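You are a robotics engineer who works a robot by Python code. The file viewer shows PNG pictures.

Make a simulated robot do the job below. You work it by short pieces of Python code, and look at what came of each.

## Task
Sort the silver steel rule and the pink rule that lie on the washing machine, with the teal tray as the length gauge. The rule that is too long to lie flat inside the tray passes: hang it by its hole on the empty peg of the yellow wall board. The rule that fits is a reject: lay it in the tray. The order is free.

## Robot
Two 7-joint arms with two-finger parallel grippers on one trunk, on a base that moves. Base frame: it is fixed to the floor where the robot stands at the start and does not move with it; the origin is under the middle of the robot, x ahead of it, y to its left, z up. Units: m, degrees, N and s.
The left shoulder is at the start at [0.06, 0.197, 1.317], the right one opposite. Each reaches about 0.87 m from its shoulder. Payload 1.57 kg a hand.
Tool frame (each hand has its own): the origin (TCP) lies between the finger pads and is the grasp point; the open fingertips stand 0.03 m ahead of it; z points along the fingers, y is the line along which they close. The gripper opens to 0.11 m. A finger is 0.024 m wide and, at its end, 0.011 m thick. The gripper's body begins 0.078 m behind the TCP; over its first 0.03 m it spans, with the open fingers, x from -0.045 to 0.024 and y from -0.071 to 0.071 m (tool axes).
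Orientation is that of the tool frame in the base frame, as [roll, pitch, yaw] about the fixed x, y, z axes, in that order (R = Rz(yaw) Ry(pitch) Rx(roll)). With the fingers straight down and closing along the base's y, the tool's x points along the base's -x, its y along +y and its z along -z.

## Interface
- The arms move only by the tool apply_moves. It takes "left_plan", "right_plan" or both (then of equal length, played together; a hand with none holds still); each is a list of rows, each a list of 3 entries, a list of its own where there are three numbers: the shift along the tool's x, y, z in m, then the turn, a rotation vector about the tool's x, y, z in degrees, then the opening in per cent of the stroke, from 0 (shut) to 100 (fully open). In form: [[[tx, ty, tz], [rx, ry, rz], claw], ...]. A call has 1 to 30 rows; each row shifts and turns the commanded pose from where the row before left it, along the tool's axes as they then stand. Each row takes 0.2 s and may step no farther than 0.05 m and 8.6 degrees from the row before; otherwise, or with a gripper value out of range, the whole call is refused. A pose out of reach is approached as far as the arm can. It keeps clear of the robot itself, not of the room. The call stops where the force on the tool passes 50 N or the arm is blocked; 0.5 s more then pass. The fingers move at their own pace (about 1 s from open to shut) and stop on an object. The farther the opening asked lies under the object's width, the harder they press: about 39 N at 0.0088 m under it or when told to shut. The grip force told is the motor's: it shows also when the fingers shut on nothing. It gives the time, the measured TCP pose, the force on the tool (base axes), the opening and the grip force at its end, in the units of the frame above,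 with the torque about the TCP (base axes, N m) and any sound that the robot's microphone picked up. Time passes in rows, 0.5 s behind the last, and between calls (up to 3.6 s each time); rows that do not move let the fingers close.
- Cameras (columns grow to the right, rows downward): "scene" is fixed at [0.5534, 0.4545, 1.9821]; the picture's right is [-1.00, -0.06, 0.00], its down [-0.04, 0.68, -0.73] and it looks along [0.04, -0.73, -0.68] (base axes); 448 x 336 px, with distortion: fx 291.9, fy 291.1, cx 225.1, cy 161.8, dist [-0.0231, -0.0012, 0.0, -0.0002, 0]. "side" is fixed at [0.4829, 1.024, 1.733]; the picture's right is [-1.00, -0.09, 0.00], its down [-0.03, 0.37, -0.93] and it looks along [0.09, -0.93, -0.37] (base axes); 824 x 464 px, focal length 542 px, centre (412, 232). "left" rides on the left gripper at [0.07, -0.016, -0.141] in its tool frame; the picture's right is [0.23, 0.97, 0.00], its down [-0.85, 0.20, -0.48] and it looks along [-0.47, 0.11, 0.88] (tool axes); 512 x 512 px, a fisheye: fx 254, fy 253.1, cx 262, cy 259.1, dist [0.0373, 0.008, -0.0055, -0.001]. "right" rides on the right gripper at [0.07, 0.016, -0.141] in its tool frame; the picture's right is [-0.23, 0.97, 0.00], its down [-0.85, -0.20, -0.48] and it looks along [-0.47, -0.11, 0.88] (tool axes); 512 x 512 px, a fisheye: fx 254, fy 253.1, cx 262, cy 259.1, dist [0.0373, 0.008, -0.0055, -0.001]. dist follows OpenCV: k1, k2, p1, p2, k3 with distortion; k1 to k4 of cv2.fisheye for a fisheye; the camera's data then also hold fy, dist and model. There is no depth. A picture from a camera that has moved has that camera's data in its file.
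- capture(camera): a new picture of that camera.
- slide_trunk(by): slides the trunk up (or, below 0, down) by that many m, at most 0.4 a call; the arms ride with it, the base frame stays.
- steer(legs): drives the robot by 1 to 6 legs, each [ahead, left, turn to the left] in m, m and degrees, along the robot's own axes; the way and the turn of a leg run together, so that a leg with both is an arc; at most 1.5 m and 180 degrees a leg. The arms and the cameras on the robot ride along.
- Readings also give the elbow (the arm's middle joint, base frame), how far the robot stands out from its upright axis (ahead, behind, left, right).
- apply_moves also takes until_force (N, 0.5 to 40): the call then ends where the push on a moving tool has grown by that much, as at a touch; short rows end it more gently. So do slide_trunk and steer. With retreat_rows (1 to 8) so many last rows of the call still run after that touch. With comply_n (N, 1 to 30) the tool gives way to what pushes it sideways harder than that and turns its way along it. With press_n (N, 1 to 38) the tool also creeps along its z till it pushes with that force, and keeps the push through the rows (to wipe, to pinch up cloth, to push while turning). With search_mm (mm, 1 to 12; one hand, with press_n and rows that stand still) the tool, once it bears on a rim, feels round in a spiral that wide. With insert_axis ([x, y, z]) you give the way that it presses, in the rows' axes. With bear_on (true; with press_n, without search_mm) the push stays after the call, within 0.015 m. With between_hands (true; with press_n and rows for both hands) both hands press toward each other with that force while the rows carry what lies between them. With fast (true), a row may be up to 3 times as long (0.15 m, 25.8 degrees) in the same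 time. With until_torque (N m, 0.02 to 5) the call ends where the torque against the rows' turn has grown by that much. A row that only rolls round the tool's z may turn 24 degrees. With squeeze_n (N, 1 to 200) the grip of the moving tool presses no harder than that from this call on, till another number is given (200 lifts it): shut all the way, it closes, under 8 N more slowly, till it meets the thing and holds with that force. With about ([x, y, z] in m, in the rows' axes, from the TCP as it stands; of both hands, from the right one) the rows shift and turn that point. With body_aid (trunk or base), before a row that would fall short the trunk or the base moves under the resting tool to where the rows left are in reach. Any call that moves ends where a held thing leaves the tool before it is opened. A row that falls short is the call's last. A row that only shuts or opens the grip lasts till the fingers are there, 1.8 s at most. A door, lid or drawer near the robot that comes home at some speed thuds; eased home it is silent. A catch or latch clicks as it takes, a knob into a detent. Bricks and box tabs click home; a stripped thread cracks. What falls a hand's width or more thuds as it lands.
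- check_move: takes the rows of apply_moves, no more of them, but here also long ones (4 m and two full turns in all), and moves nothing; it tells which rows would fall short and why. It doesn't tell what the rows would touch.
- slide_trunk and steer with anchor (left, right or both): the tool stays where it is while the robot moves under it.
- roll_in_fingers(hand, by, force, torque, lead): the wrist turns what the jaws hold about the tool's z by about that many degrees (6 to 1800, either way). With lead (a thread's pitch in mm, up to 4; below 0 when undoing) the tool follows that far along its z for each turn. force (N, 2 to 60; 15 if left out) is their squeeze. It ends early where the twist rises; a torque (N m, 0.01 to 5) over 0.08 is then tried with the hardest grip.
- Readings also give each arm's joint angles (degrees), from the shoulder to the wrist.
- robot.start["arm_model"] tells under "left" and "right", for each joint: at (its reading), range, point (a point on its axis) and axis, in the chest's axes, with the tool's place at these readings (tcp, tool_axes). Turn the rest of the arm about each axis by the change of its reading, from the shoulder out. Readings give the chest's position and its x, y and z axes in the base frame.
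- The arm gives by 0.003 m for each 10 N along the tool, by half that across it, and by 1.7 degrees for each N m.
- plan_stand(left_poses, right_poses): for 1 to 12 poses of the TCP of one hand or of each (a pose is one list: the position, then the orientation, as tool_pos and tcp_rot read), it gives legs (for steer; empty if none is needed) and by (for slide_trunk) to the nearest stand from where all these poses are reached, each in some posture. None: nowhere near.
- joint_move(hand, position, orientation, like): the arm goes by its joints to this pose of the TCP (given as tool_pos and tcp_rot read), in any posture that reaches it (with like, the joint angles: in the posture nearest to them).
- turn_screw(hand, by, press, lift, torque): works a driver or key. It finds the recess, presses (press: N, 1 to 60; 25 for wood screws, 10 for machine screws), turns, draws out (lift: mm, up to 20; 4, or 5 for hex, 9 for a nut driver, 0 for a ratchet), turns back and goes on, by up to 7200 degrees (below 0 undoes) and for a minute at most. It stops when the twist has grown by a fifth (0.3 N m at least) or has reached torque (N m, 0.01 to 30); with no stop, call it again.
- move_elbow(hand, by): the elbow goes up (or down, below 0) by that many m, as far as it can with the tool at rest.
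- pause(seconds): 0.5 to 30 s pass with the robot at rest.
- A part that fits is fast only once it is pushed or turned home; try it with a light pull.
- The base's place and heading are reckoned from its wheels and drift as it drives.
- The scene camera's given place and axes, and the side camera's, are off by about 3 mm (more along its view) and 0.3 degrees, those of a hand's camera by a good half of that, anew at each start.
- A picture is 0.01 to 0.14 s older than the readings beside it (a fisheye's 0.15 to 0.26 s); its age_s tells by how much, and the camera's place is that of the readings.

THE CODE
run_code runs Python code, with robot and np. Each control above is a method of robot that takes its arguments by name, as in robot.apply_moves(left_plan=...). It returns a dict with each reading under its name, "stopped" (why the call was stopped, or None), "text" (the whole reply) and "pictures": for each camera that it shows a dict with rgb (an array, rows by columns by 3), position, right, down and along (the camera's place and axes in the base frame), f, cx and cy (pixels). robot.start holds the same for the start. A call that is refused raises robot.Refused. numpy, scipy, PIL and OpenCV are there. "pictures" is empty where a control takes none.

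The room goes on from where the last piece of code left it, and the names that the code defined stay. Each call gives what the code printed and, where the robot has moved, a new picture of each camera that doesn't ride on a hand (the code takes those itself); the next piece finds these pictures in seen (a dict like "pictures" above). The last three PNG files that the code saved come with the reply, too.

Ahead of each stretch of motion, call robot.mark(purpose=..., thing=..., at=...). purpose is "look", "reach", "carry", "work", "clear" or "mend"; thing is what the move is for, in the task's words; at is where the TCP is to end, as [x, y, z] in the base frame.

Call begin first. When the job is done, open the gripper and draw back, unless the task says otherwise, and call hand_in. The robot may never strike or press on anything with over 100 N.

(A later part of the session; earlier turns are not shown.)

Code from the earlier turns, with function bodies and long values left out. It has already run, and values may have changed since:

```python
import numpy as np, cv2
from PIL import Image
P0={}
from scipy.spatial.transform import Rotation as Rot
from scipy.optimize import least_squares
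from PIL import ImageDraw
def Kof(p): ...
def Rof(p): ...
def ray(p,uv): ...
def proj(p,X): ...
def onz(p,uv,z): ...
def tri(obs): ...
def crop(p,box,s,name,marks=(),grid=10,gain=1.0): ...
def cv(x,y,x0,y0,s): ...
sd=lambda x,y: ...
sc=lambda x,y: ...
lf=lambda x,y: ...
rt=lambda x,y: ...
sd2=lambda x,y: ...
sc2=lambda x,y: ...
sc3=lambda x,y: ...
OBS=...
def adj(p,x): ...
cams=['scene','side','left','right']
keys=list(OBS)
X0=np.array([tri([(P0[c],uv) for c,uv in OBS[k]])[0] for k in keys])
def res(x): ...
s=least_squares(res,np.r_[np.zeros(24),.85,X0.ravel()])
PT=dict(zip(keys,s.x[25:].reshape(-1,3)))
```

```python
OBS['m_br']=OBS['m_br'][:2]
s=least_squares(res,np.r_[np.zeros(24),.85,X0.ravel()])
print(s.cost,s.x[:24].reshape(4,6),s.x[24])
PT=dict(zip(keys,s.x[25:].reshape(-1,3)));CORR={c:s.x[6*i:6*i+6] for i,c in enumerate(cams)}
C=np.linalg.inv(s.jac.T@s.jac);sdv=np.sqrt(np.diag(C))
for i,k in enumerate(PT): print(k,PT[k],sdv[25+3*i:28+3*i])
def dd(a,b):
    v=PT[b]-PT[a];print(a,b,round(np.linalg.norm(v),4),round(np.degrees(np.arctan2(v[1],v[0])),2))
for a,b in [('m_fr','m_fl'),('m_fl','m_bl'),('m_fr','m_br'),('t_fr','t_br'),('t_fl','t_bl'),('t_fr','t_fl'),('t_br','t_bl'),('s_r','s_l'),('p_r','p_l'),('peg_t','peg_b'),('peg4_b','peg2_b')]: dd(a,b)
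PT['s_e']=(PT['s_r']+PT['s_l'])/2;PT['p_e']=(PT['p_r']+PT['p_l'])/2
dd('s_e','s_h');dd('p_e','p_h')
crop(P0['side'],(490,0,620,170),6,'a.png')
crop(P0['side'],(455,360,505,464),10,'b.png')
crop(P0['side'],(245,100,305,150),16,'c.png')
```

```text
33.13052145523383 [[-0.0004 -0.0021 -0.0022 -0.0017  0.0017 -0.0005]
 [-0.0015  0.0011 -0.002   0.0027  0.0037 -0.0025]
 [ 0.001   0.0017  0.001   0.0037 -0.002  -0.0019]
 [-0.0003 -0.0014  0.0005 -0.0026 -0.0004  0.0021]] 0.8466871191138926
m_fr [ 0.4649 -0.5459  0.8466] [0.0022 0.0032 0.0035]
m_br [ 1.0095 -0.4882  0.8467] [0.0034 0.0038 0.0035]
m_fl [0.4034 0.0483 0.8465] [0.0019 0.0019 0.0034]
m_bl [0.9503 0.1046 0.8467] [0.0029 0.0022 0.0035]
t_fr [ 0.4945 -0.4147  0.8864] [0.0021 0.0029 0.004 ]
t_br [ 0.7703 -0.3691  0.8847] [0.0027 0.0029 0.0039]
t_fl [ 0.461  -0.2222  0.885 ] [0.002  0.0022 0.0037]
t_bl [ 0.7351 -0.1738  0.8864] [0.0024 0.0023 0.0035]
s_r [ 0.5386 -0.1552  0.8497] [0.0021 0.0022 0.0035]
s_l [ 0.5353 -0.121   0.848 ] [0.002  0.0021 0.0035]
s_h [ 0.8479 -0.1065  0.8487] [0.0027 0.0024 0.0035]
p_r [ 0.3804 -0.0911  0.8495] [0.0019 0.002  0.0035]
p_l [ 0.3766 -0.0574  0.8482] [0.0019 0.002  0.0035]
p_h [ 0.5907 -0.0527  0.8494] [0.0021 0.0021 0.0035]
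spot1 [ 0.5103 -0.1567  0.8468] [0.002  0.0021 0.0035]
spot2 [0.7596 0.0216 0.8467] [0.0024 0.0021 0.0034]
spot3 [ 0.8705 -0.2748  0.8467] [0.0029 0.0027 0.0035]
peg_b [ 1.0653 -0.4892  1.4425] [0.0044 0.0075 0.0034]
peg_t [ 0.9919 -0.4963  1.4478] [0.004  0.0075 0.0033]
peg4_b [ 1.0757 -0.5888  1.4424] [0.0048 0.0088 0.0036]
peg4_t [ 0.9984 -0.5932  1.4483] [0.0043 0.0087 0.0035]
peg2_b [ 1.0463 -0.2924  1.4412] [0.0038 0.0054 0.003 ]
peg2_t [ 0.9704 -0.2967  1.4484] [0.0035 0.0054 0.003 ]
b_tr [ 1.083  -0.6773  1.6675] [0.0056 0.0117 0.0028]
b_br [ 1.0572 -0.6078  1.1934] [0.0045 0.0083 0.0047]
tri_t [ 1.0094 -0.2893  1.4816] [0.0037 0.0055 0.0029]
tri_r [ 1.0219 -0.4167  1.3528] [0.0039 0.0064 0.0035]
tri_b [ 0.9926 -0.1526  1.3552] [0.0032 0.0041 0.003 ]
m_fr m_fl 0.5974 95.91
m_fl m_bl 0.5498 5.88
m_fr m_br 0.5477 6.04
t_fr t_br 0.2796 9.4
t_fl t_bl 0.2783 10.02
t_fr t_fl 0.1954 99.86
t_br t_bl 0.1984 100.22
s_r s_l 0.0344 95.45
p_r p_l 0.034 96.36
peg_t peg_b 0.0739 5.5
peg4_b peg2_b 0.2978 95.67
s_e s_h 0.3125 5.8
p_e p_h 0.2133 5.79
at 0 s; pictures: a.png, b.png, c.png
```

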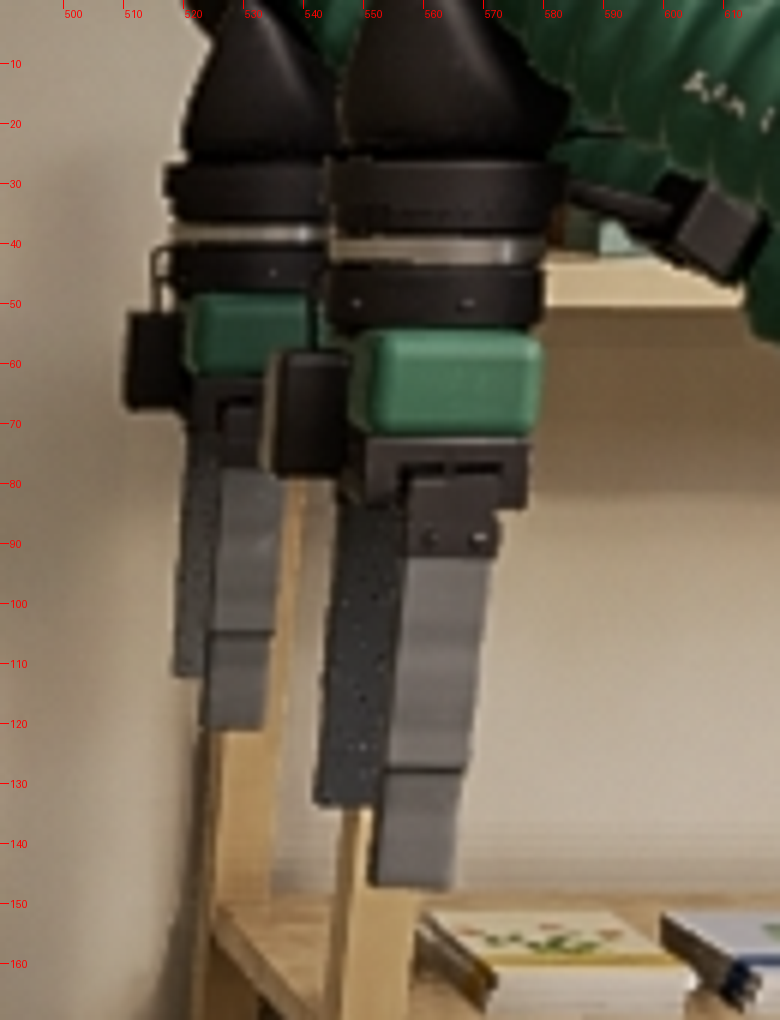

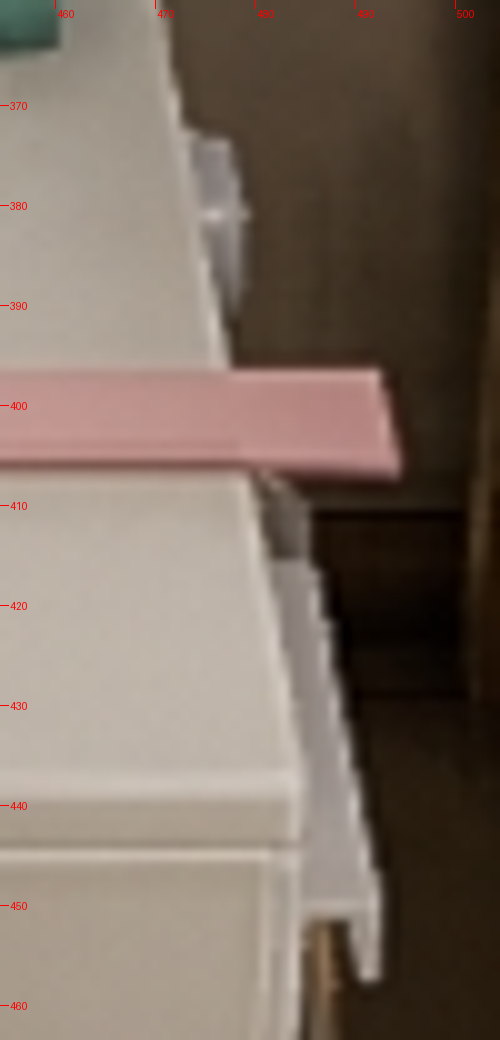

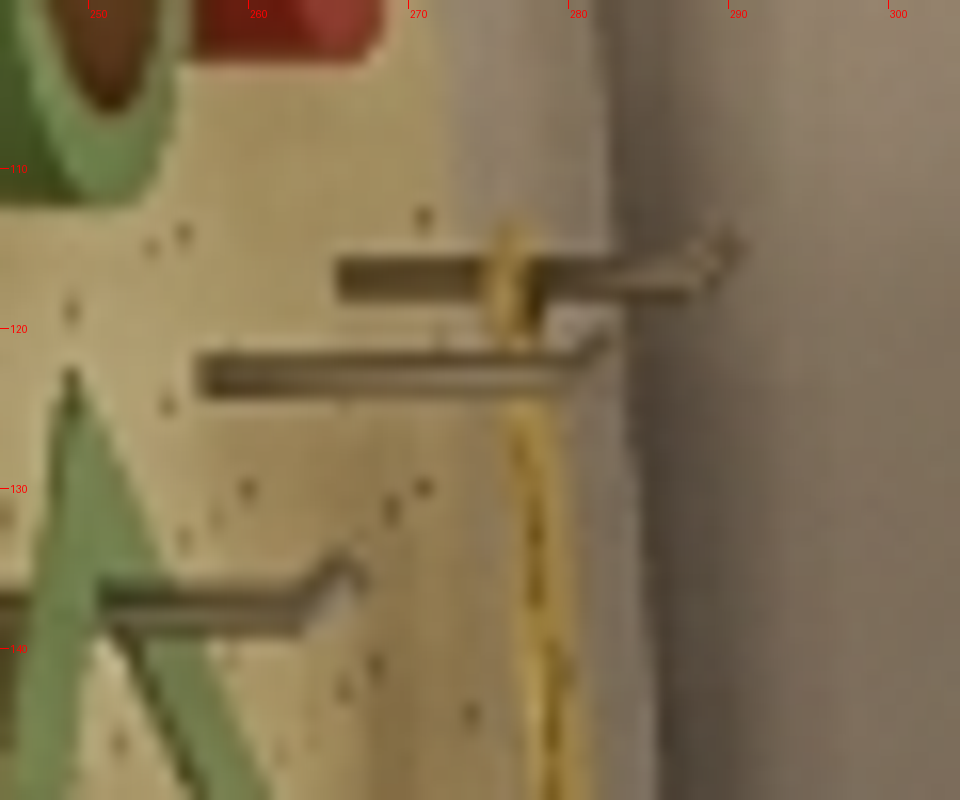

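```python
Q0={c:adj(P0[c],CORR[c]) for c in cams}
crop(P0['left'],(130,60,330,190),6,'a.png',gain=1.8)
crop(P0['right'],(180,30,390,190),6,'b.png',gain=2.0)
crop(P0['scene'],(240,180,448,336),6,'c.png',gain=2.0)
ang=np.radians(5.9);U=np.array([np.cos(ang),np.sin(ang),0]);V=np.array([-np.sin(ang),np.cos(ang),0]);Z=np.array([0,0,1.]);O=np.array([.4034,.0483,0])
def W(u,v,z): return O+u*U+v*V+z*Z
def M(X): X=np.array(X)-O; return np.array([X@U,X@V,X[2]])
for k in PT: print(k,M(PT[k]))
def Rtool(pitch=0,yaw=0):
    # pitch 0: fingers down, 90: fingers along +U ; yaw about the vertical from U
    return Rot.from_euler('z',np.degrees(ang)+yaw,degrees=True).as_matrix()@Rot.from_euler('y',-pitch,degrees=True).as_matrix()@np.diag([-1.,1,-1])
def rpy(R): return Rot.from_matrix(R).as_euler('xyz',degrees=True)
def pose(X,R): return [float(a) for a in list(X)+list(rpy(R))]
Lp=[pose(W(-.02,-.119,.875),Rtool()),pose(W(.08,-.36,.88),Rtool(0,4))]
Rp=[pose(W(.27,-.199,.88),Rtool()),pose(W(-.02,-.199,.868),Rtool()),pose(W(.55,-.602,1.22),Rtool(89))]
print(robot.plan_stand(left_poses=Lp,right_poses=Rp))
```

```text
m_fr [ 0.0001 -0.5974  0.8466]
m_br [ 0.5478 -0.596   0.8467]
m_fl [-0.      0.      0.8465]
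m_bl [ 0.5498 -0.0002  0.8467]
t_fr [ 0.043  -0.4699  0.8864]
t_br [ 0.3221 -0.4529  0.8847]
t_fl [ 0.0295 -0.275   0.885 ]
t_bl [ 0.3071 -0.255   0.8864]
s_r [ 0.1136 -0.2163  0.8497]
s_l [ 0.1138 -0.182   0.848 ]
s_h [ 0.4262 -0.1997  0.8487]
p_r [-0.0372 -0.1363  0.8495]
p_l [-0.0375 -0.1024  0.8482]
p_h [ 0.1759 -0.1198  0.8494]
spot1 [ 0.0853 -0.2149  0.8468]
spot2 [ 0.3515 -0.0632  0.8467]
spot3 [ 0.4315 -0.3694  0.8467]
peg_b [ 0.6031 -0.6027  1.4425]
peg_t [ 0.5294 -0.6022  1.4478]
peg4_b [ 0.6033 -0.7028  1.4424]
peg4_t [ 0.5259 -0.6992  1.4483]
peg2_b [ 0.6045 -0.405   1.4412]
peg2_t [ 0.5285 -0.4014  1.4484]
b_tr [ 0.6014 -0.7916  1.6675]
b_br [ 0.5829 -0.7198  1.1934]
tri_t [ 0.568  -0.3981  1.4816]
tri_r [ 0.5674 -0.5262  1.3528]
tri_b [ 0.5654 -0.2603  1.3552]
s_e [ 0.1137 -0.1991  0.8488]
p_e [-0.0374 -0.1193  0.8488]
{'stopped': None, 'text': 'legs: None\nby: None', 'legs': None, 'by': None, 'pictures': {}}
at 0 s; pictures: scene, side, a.png, b.png, c.png
```

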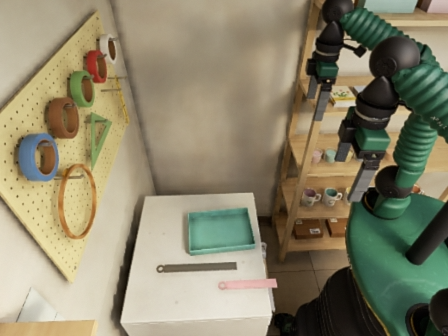

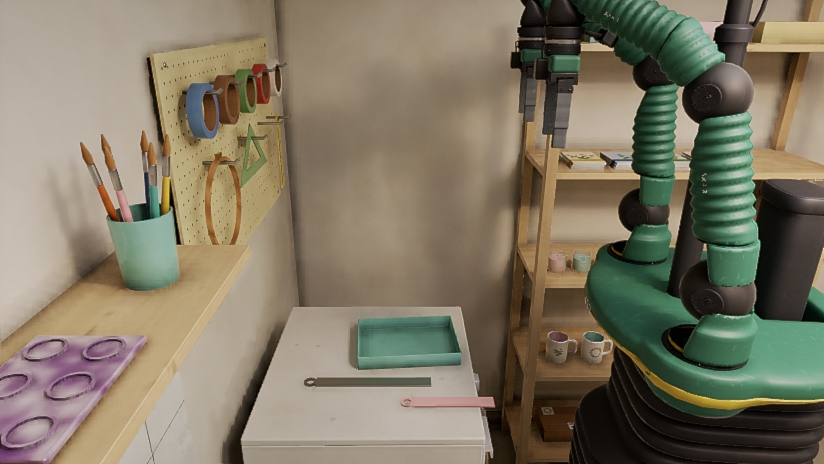

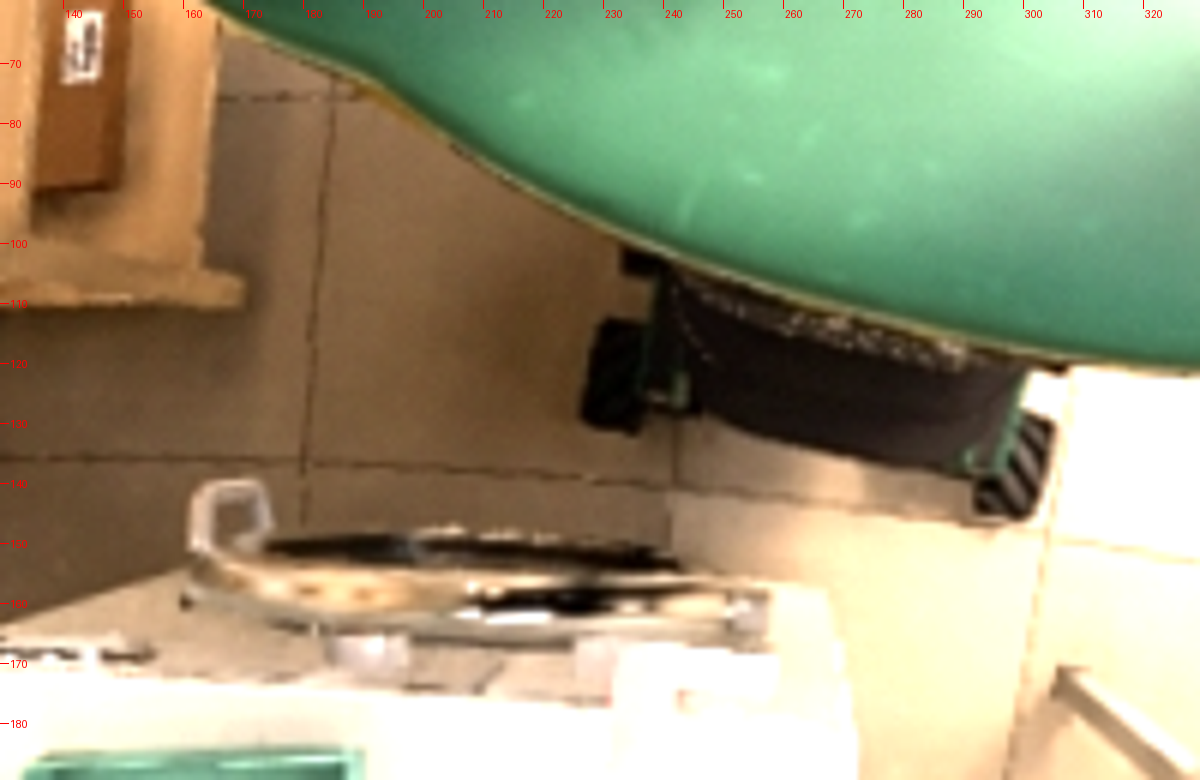

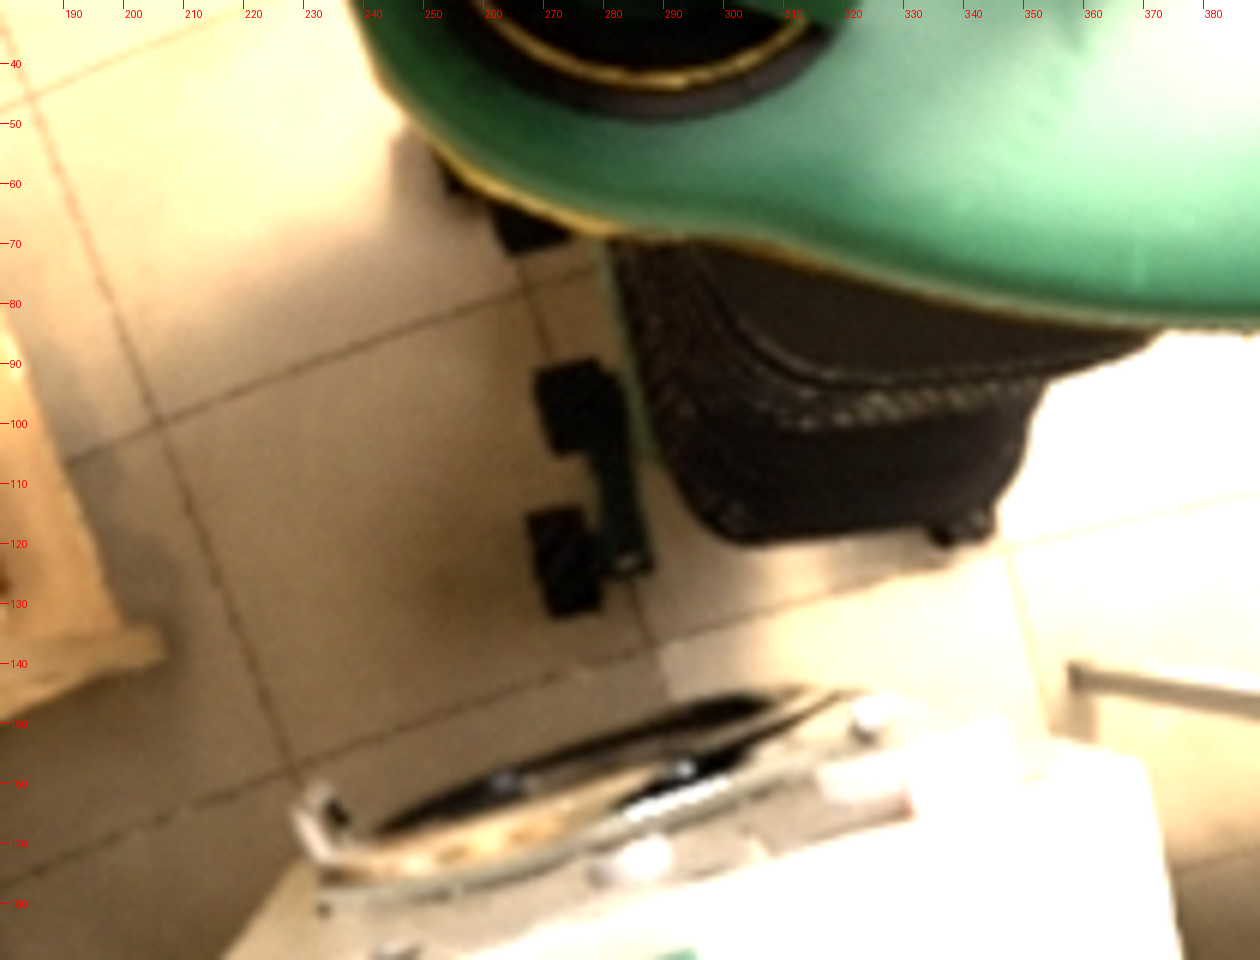

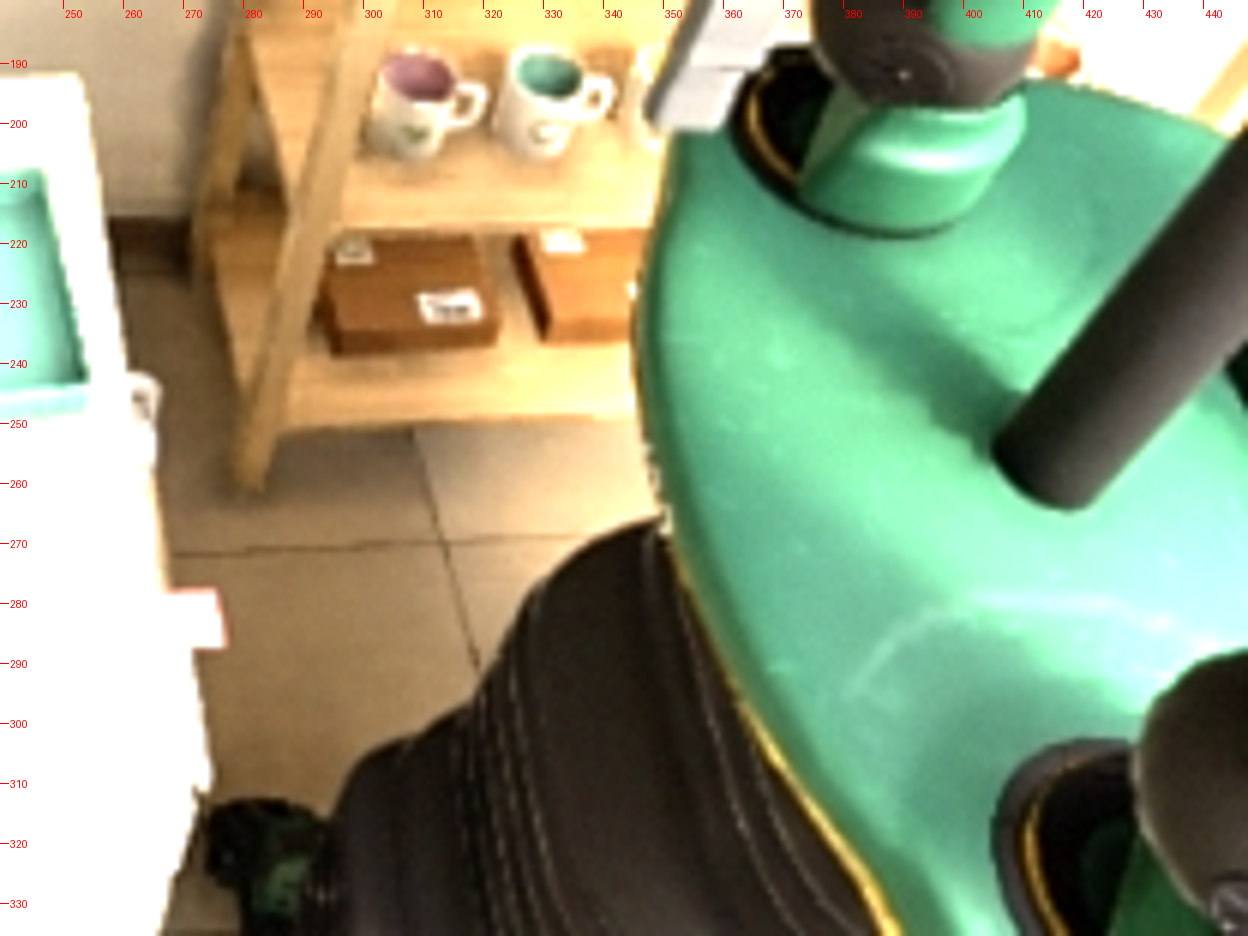

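```python
l2=lambda x,y:(Q0['left'],cv(x,y,130,60,6));r2=lambda x,y:(Q0['right'],cv(x,y,180,30,6));s2=lambda x,y:(Q0['scene'],cv(x,y,240,180,6))
for n,o in [('shelf foot',[l2(243,293),r2(163,643),s2(252,490)]),('handle',[l2(205,485),r2(300,812),s2(156,388)]),('wheel FR',[l2(610,432),r2(575,615),s2(205,835)]),('knob',[l2(370,640),r2(645,840)]),('drawer',[l2(580,638),r2(820,770)]),('bellows',[l2(735,425),r2(740,545)])]:
    X,e=tri(o);print(n,X,M(X),e)
print('wheel FL',onz(*l2(1005,522),.05))
print('drawer L',[M(x) for x in [tri([(Q0['left'],cv(955,236,100,130,6)),(Q0['right'],cv(914,92,195,135,6)),(Q0['side'],cv(380,903,455,360,10))])[0]]])
print('chest',onz(*s2(633,340),1.19),onz(*s2(660,520),1.19),onz(*l2(900,320),1.19),onz(*r2(1150,325),1.19))
AM=robot.start['arm_model']
def fk(h,q,full=False):
    m=AM[h];R=np.eye(3);t=np.zeros(3);pts=[]
    for i in range(7):
        a=np.array(m['axis'][i]);a=a/np.linalg.norm(a);p=np.array(m['point'][i])
        pts.append(R@p+t)
        Ri=cv2.Rodrigues(a*np.radians(q[i]-m['at'][i]))[0]
        t=t+R@(p-Ri@p);R=R@Ri
    X=R@np.array(m['tcp'])+t;Rt=R@np.array(m['tool_axes']).T
    return (X,Rt,np.array(pts)) if full else (X,Rt)
def ik(h,X,R,stand,q0=None):
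    x,y,hd,zc=stand;Rb=Rot.from_euler('z',hd,degrees=True).as_matrix()
    Xl=Rb.T@(X-[x,y,zc]);Rl=Rb.T@R;m=AM[h];rg=np.array(m['range'])
    q0=np.clip(np.array(m['at'] if q0 is None else q0,float),rg[:,0]+.5,rg[:,1]-.5)
    def f(q):
        a,b=fk(h,q);return np.r_[(a-Xl)*1000,np.degrees(Rot.from_matrix(b.T@Rl).as_rotvec())*3,(q-q0)*.01]
    s=least_squares(f,q0,bounds=(rg[:,0],rg[:,1]),max_nfev=60)
    return np.round(s.x),round(np.linalg.norm(s.fun[:6]),1)
for st in [(0,0,0,1.316),(0,0,0,1.15)]:
    print(st)
    for h,X,R in [('left',W(-.02,-.119,.875),Rtool()),('left',W(.08,-.33,.88),Rtool(0,4)),('right',W(-.02,-.119,.875),Rtool()),('right',W(.08,-.36,.88),Rtool(0,4)),('right',W(.27,-.199,.88),Rtool()),('right',W(-.02,-.199,.868),Rtool())]:
        print(h,M(X),ik(h,X,R,st))
print(robot.plan_stand(right_poses=Rp[2:]))
print(robot.plan_stand(right_poses=Rp))
print(robot.plan_stand(right_poses=Lp+Rp[:2]))
print(robot.plan_stand(left_poses=Lp,right_poses=Rp[:2]))
```

```text
shelf foot [ 0.1976 -0.639  -0.0111] [-0.2754 -0.6625 -0.0111] [array([0.1, 0.1]), array([-0. , -0.6]), array([-0.5, -0.3])]
handle [ 0.3693 -0.4684  0.4851] [-0.0871 -0.5105  0.4851] [array([-0.2,  0.9]), array([-0.2, -1.2]), array([-0.4, -0.1])]
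wheel FR [ 0.2836 -0.2086  0.0576] [-0.1456 -0.2433  0.0576] [array([-0.6, -0.3]), array([0.3, 0.6]), array([0.5, 0.4])]
knob [ 0.405  -0.235   0.8156] [-0.0276 -0.2819  0.8156] [array([ 0. , -0.4]), array([0.1, 0.4])]
drawer [ 0.3911 -0.1205  0.7624] [-0.0296 -0.1667  0.7624] [array([ 0. , -0.2]), array([0. , 0.2])]
bellows [ 0.2474 -0.0724  0.3235] [-0.1676 -0.104   0.3235] [array([ 0.1, -0.6]), array([0.1, 0.6])]
wheel FL [0.2851 0.2127 0.05  ]
drawer L [array([-0.0298, -0.0492,  0.7631])]
chest [ 0.2039 -0.0752  1.19  ] [0.2152 0.026  1.19  ] [ 0.202  -0.0005  1.19  ] [ 0.203  -0.0658  1.19  ]
(0, 0, 0, 1.316)
left [-0.02  -0.119  0.875] (array([-39.,  68.,  -1.,  94.,   2.,  18.,  43.]), np.float64(0.0))
left [ 0.08 -0.33  0.88] (array([-46., 101.,  -0.,  13.,   0.,  56.,  56.]), np.float64(36.8))
right [-0.02  -0.119  0.875] (array([-22.,  64.,  -2., 111.,  16.,   6.,  -1.]), np.float64(0.0))
right [ 0.08 -0.36  0.88] (array([ 15.,  71.,   3.,  83.,  -7.,  26., -18.]), np.float64(0.0))
right [ 0.27  -0.199  0.88 ] (array([ -5., 102.,  12.,  13., -13.,  59.,   2.]), np.float64(26.0))
right [-0.02  -0.199  0.868] (array([ -8.,  65.,  -1., 112.,  11.,   3.,  -9.]), np.float64(0.0))
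(0, 0, 0, 1.15)
left [-0.02  -0.119  0.875] (array([-39.,  42.,  -0., 105.,   0.,  33.,  44.]), np.float64(0.0))
left [ 0.08 -0.33  0.88] (array([-46.,  86.,   0.,  13.,  -0.,  76.,  56.]), np.float64(19.2))
right [-0.02  -0.119  0.875] (array([-18.,  34.,   2., 122.,  -3.,  23.,  17.]), np.float64(0.0))
right [ 0.08 -0.36  0.88] (array([ 18.,  47.,   7.,  94.,  -8.,  40., -17.]), np.float64(0.0))
right [ 0.27  -0.199  0.88 ] (array([ -5.,  86.,  13.,  13., -13.,  79.,   2.]), np.float64(8.6))
right [-0.02  -0.199  0.868] (array([ -6.,  35.,   2., 125.,  -3.,  21.,   4.]), np.float64(0.0))
{'stopped': None, 'text': 'legs: [[0.075, -0.3, 0.0], [0.0, 0.0, 30.0]]\nby: -0.1', 'legs': [[0.075, -0.3, 0.0], [0.0, 0.0, 30.0]], 'by': -0.1, 'pictures': {}}
{'stopped': None, 'text': 'legs: [[0.075, -0.375, 0.0], [0.0, 0.0, 90.0]]\nby: 0.0', 'legs': [[0.075, -0.375, 0.0], [0.0, 0.0, 90.0]], 'by': 0.0, 'pictures': {}}
{'stopped': None, 'text': 'legs: [[0.075, 0.0, 0.0], [0.0, 0.0, 15.0]]\nby: -0.1', 'legs': [[0.075, 0.0, 0.0], [0.0, 0.0, 15.0]], 'by': -0.1, 'pictures': {}}
{'stopped': None, 'text': 'legs: [[0.15, 0.0, 0.0], [0.0, 0.0, -15.0]]\nby: -0.2', 'legs': [[0.15, 0.0, 0.0], [0.0, 0.0, -15.0]], 'by': -0.2, 'pictures': {}}
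at 0 s; pictures: scene, side
```

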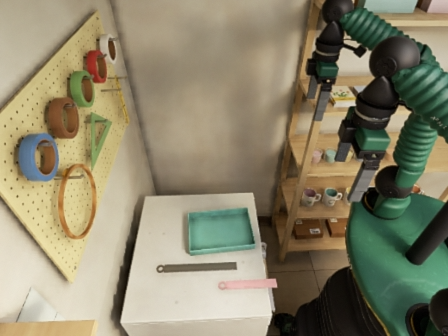

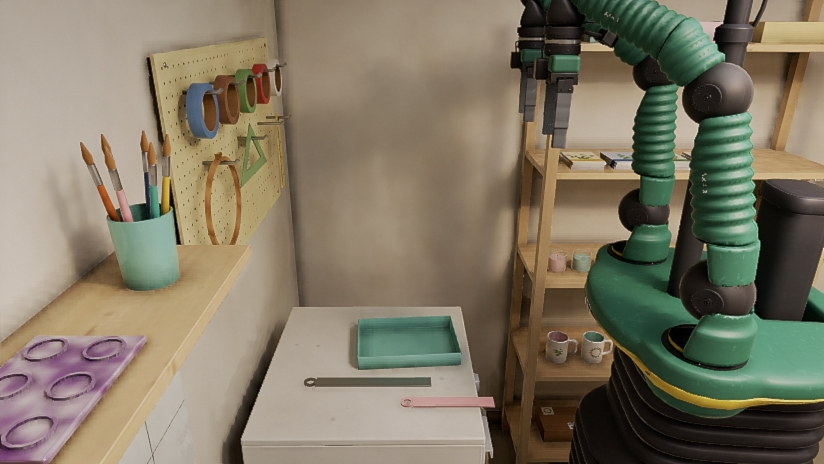

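```python
from scipy.interpolate import PchipInterpolator
LAST=dict(robot.start)
def cur(h,r=None):
    r=r or LAST
    return np.array(r[h+'_tool_pos'],float),Rot.from_euler('xyz',r[h+'_tcp_rot'],degrees=True).as_matrix()
CL={'left':100.,'right':100.}
def path(h,wps,step=.04,dstep=7.,n=None,start=None,ease=True,c0=None):
    # wps: (X,R,claw); smooth path through them -> rows
    X0,R0=start or cur(h)
    Xs=np.array([X0]+[w[0] for w in wps]);rv=np.array([np.zeros(3)]+[Rot.from_matrix(w[1]@R0.T).as_rotvec() for w in wps]);cs=np.array([CL[h] if c0 is None else c0]+[w[2] for w in wps],float)
    d=np.maximum(np.maximum(np.linalg.norm(np.diff(Xs,axis=0),axis=1)/step,np.degrees(np.linalg.norm(np.diff(rv,axis=0),axis=1))/dstep),1e-3)
    t=np.r_[0,np.cumsum(d)];f=PchipInterpolator(t,np.c_[Xs,rv,cs])
    N=n or max(1,int(np.ceil(t[-1]))+(2 if ease and t[-1]>1.5 else 0))
    w=np.ones(N)
    if ease and N>=4: w[0]=w[-1]=.35;w[1]=w[-2]=.75
    ts=np.cumsum(w)/w.sum()*t[-1];rows=[];Xp,Rp_=X0,R0
    for y in f(ts):
        X=y[:3];R=Rot.from_rotvec(y[3:6]).as_matrix()@R0
        rows.append([[float(a) for a in Rp_.T@(X-Xp)],[float(a) for a in np.degrees(Rot.from_matrix(Rp_.T@R).as_rotvec())],float(np.clip(y[6],0,100))]);Xp,Rp_=X,R
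    return rows
def still(c,n=1): return [[[0,0,0],[0,0,0],float(c)] for _ in range(n)]
def show(r,hands=('right',)):
    print('t',r.get('t'),'stopped',r['stopped'])
    for l in r['text'].split('\n'):
        if l.startswith(('left','right')) and not l.startswith(hands): continue
        if l.startswith(('t:','chest axes','stands','trunk travel')): continue
        print('  ',l)
def go(left=None,right=None,**k):
    global LAST
    a={}
    if left: a['left_plan']=left
    if right: a['right_plan']=right
    r=robot.apply_moves(**a,**k);LAST={**LAST,**r}
    if left: CL['left']=left[-1][2]
    if right: CL['right']=right[-1][2]
    show(r,tuple(h for h,p in(('left',left),('right',right)) if p));return r
def cap(c): return robot.capture(camera=c)['pictures'][c]
def longrows(h,wps):
    Xp,Rp_=cur(h);rows=[]
    for X,R,c in wps:
        rows.append([list(map(float,Rp_.T@(X-Xp))),list(map(float,np.degrees(Rot.from_matrix(Rp_.T@R).as_rotvec()))),c]);Xp,Rp_=X,R
    return rows
rows=path('right',[(W(-.02,-.25,1.12),Rtool(),70),(W(-.019,-.1195,.94),Rtool(),55)],step=.045)
print(len(rows),robot.check_move(right_plan=rows)['text'])
print(robot.check_move(right_plan=longrows('right',[(W(-.02,-.25,1.12),Rtool(),70),(W(-.019,-.1195,.94),Rtool(),55),(W(-.019,-.1195,.872),Rtool(),55),(W(-.019,-.1195,.95),Rtool(),30),(W(.079,-.37,.95),Rtool(0,4),30),(W(.079,-.37,.88),Rtool(0,4),30),(W(.079,-.37,.95),Rtool(0,4),30),(W(.25,-.2,.95),Rtool(15),0),(W(.25,-.2,.88),Rtool(15),0),(W(.03,-.2,.88),Rtool(15),0),(W(-.025,-.2,.865),Rtool(15),50),(W(0,-.2,1.0),Rtool(20),30),(W(.36,-.33,1.22),Rtool(105,-6),30)]))['text'])
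for X,R in [(W(-.02,-.25,1.12),Rtool()),(W(-.019,-.1195,.94),Rtool()),(W(.25,-.2,.88),Rtool(15)),(W(.25,-.2,.88),Rtool(10)),(W(-.025,-.2,.865),Rtool(15)),(W(0,-.2,1.0),Rtool(20)),(W(.36,-.33,1.22),Rtool(105,-6))]:
    q,e=ik('right',X,R,(0,0,0,1.316));print(q,e,fk('right',q,True)[2][3]+[0,0,1.316])
```

```text
17 every row is in reach
every row is in reach
[ 12.  21.  12. 124.  -7.  36.  -0.] 0.0 [ 0.2003 -0.2185  1.595 ]
[-23.  52.  -3. 117.  12.  11.   4.] 0.0 [ 0.3044 -0.0935  1.4807]
[-6. 85.  1. 50. -2. 30.  2.] 0.0 [ 0.3693 -0.1628  1.3093]
[-6. 90.  3. 38. -4. 42.  2.] 0.0 [ 0.3673 -0.1618  1.2821]
[ -0.  67.   7. 124.  12. -26. -15.] 0.0 [ 0.3581 -0.1917  1.4065]
[ -1.  40.   7. 136.  15. -16. -15.] 0.0 [ 0.2848 -0.1876  1.5328]
[ 22.  73.  27.  77. -20. -68. -14.] 0.0 [ 0.3484 -0.2958  1.3782]
at 0 s; pictures: scene, side
```

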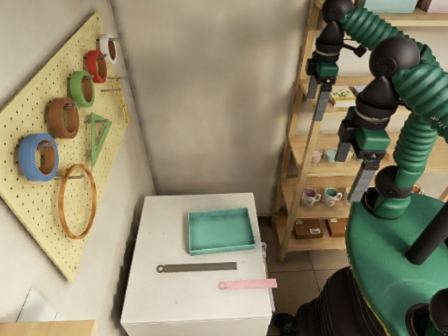

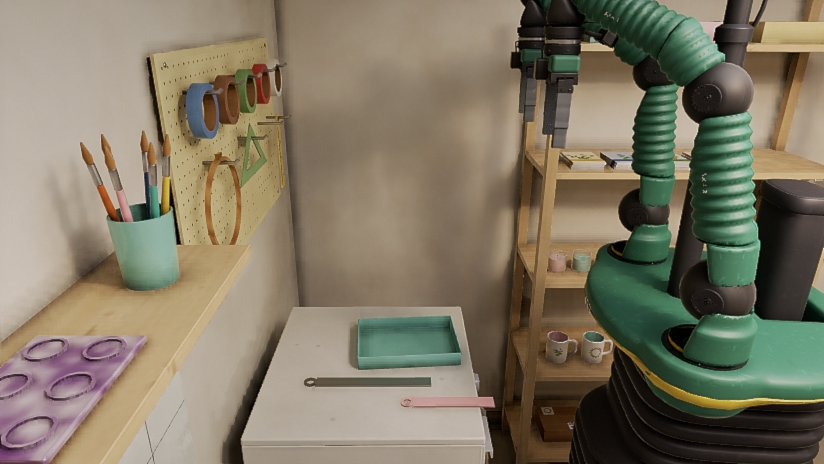

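```python
RL=Rtool(62,-30-5.9);XL=np.array([.455,-.065,1.66])+.243*RL[:,2]
Xg=W(-.019,-.1195,.925)
rr=path('right',[(W(-.02,-.22,1.14),Rtool(),70),(Xg,Rtool(),55)],step=.044)
ll=path('left',[(XL,RL,100)],n=len(rr))
ck=robot.check_move(left_plan=ll,right_plan=rr)['text'];print(XL,len(rr),ck)
if 'every row is in reach' in ck and 'short' not in ck:
    robot.mark(purpose='reach',thing='pink rule',at=list(map(float,Xg)))
    r=go(left=ll,right=rr)
    P1={c:cap(c) for c in ('left','right')}
    Image.fromarray(P1['left']['rgb']).resize((1024,1024),Image.LANCZOS).save('l.png')
    crop(P1['right'],(0,0,512,512),2,'r.png',marks=proj(P1['right'],[PT[k] for k in('p_r','p_l','s_r','s_l','m_fl','t_fl','spot1')]),grid=50)
```

```text
[ 0.6408 -0.1723  1.5459] 18 every row is in reach
t 4.8 stopped None
   left_tool_pos: [0.6405, -0.1691, 1.5475]
   left_tcp_rot: [179.9, 62.0, 149.8]
   left_contact_force: [0.4, -0.7, 0.1]
   left_moment: [-0.02, 0.0, -0.02]
   left_finger_gap: 0.1099
   left_gripper_force: 0.0
   left_joint angles: [-30.1, 26.4, 6.1, 55.0, -10.3, 37.0, 8.3]
   left_elbow: [0.2045, 0.1058, 1.5808]
   right_tool_pos: [0.3964, -0.0722, 0.928]
   right_tcp_rot: [-179.8, 0.2, -174.0]
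   right_contact_force: [0.0, 1.2, -0.9]
   right_moment: [-0.02, 0.01, 0.01]
   right_finger_gap: 0.062
   right_gripper_force: 0.0
   right_joint angles: [-17.6, 53.7, 3.5, 117.3, -19.0, 9.4, 32.4]
   right_elbow: [0.3176, -0.1134, 1.4707]
   left joints allow a turn about the tool's z of: [200.0, -50.0]
   right joints allow a turn about the tool's z of: [130.0, -250.0]
   robot x, y, heading: [0.005, 0.0018, -0.2]
   chest position: [0.0031, -0.0004, 1.3166]
at 5 s; pictures: scene, side, l.png, r.png
```

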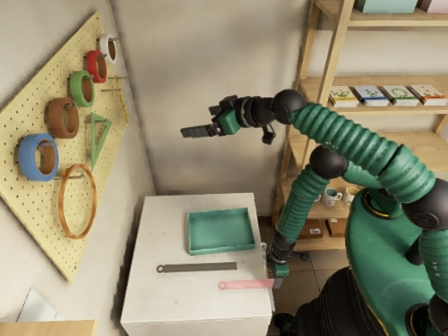

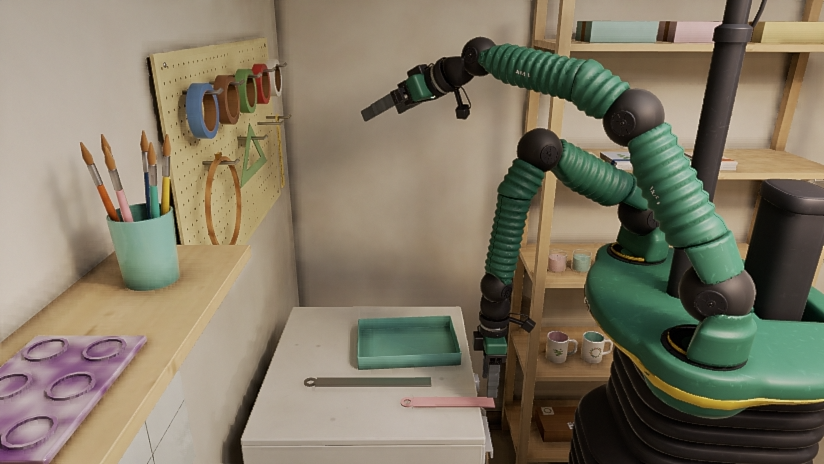

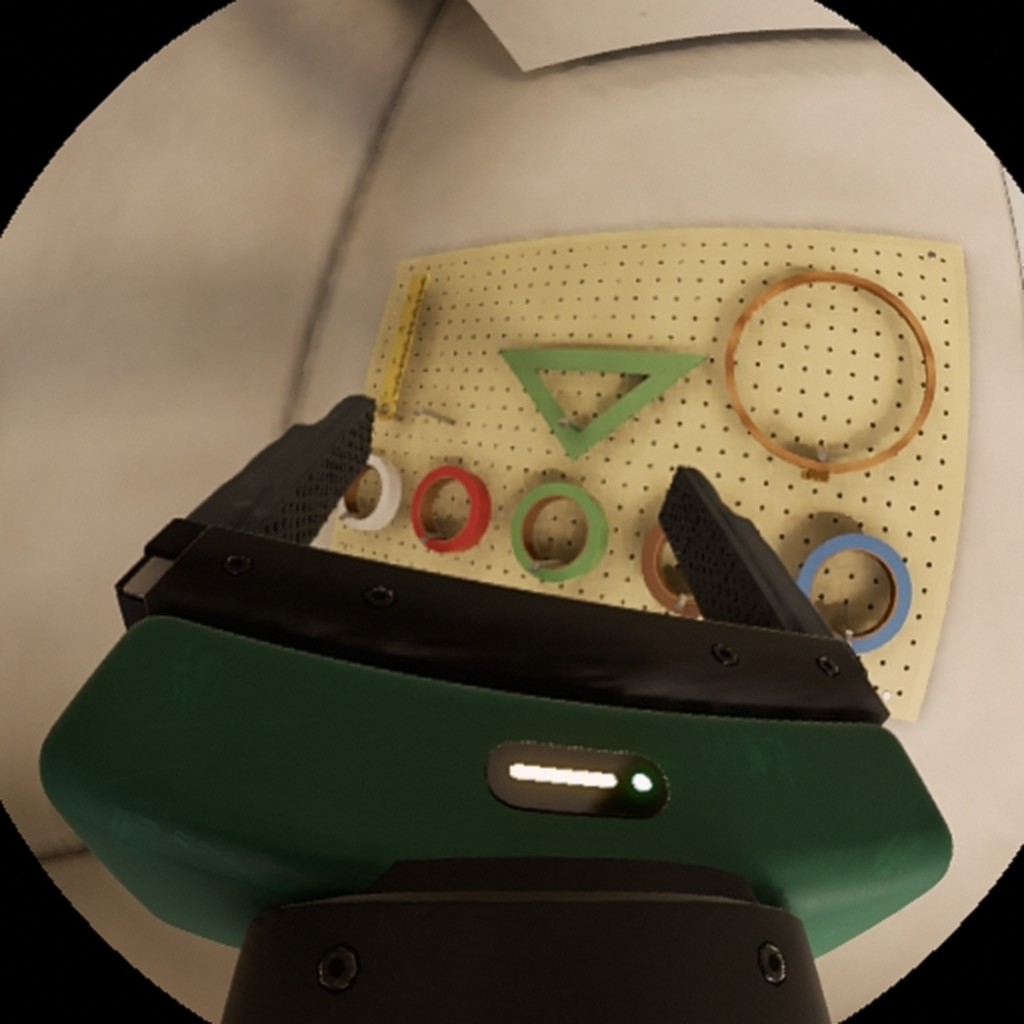

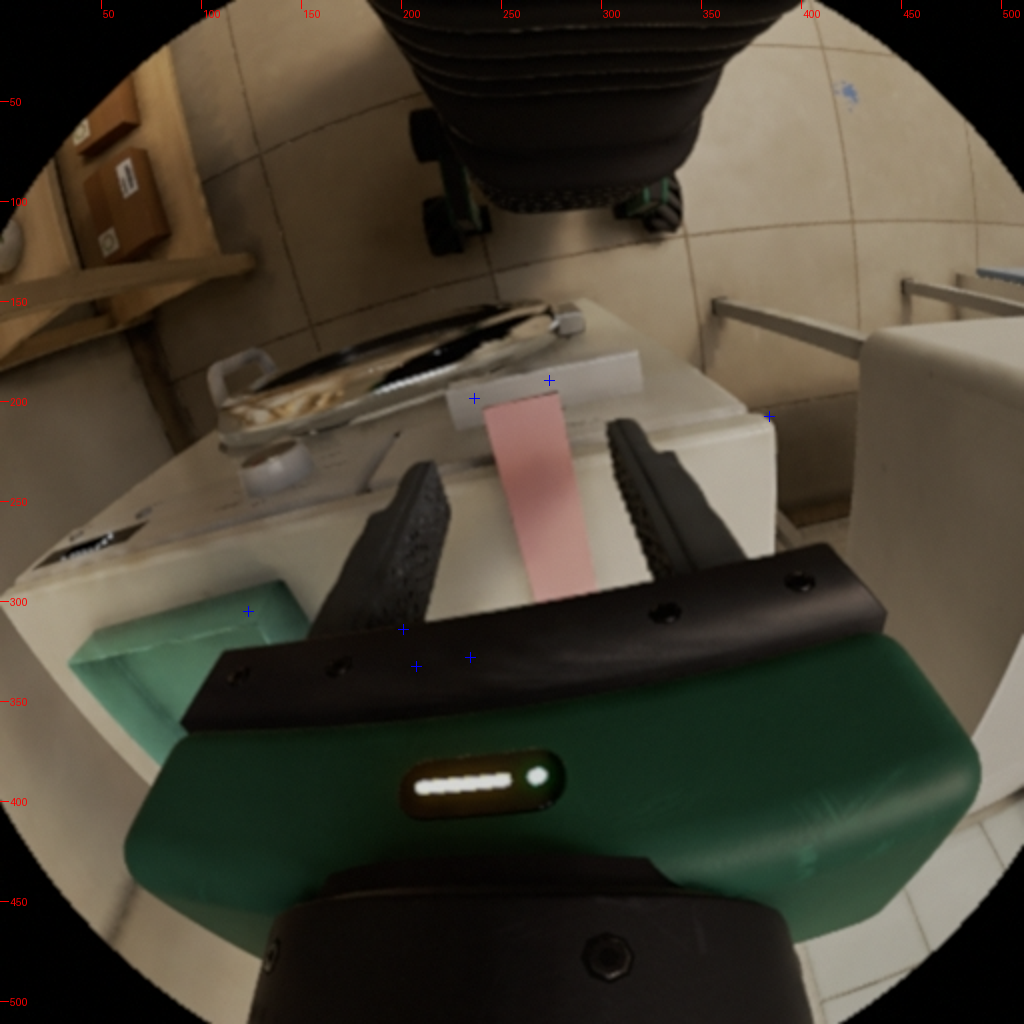

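```python
for i in range(3):
    r=robot.capture(camera='right');p=r['pictures']['right']
    print(r['text'][:200].replace('\n',' | '));print(p['position'],p['along'])
X,R=cur('right');print(R.T@(p['position']-X),R.T@Rof(p))
def toolcam(h):
    s=1 if h=='right' else -1
    p=dict(P0[h]);p['position']=np.array([.07,.016*s,-.141])
    a=np.array([-.4655,-.1065*s,.8786]);r_=np.array([-.2255*s,.9742,0]);r_=r_-a*(a@r_);r_/=np.linalg.norm(r_)
    p['along']=a;p['right']=r_;p['down']=np.cross(a,r_);return p
TC={h:toolcam(h) for h in('left','right')}
def tips(g): return np.array([[x,s*(g/2+y),.03] for s in(1,-1) for x,y in((.012,0),(-.012,0),(.012,.011))])
crop(P1['right'],(170,170,360,320),7,'a.png',marks=proj(TC['right'],tips(.062)),gain=1.6)
crop(P0['right'],(150,180,380,300),6,'b.png',marks=proj(TC['right'],tips(.11)),gain=1.3)
S=adj(seen['side'],CORR['side'])
crop(S,(455,310,545,420),10,'c.png',marks=proj(S,X+tips(.062)@R.T),gain=1.5)
```

```text
taken
[ 0.3241 -0.0613  1.0691] [ 0.4779 -0.0604 -0.8763]
taken
[ 0.3241 -0.0613  1.0691] [ 0.4779 -0.0604 -0.8763]
taken
[ 0.3241 -0.0613  1.0691] [ 0.4779 -0.0604 -0.8763]
[ 0.0703  0.0179 -0.1414] [[-0.2258 -0.8555 -0.466 ]
 [ 0.9742 -0.1989 -0.107 ]
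 [-0.0012 -0.4781  0.8783]]
at 5 s; pictures: a.png, b.png, c.png
```

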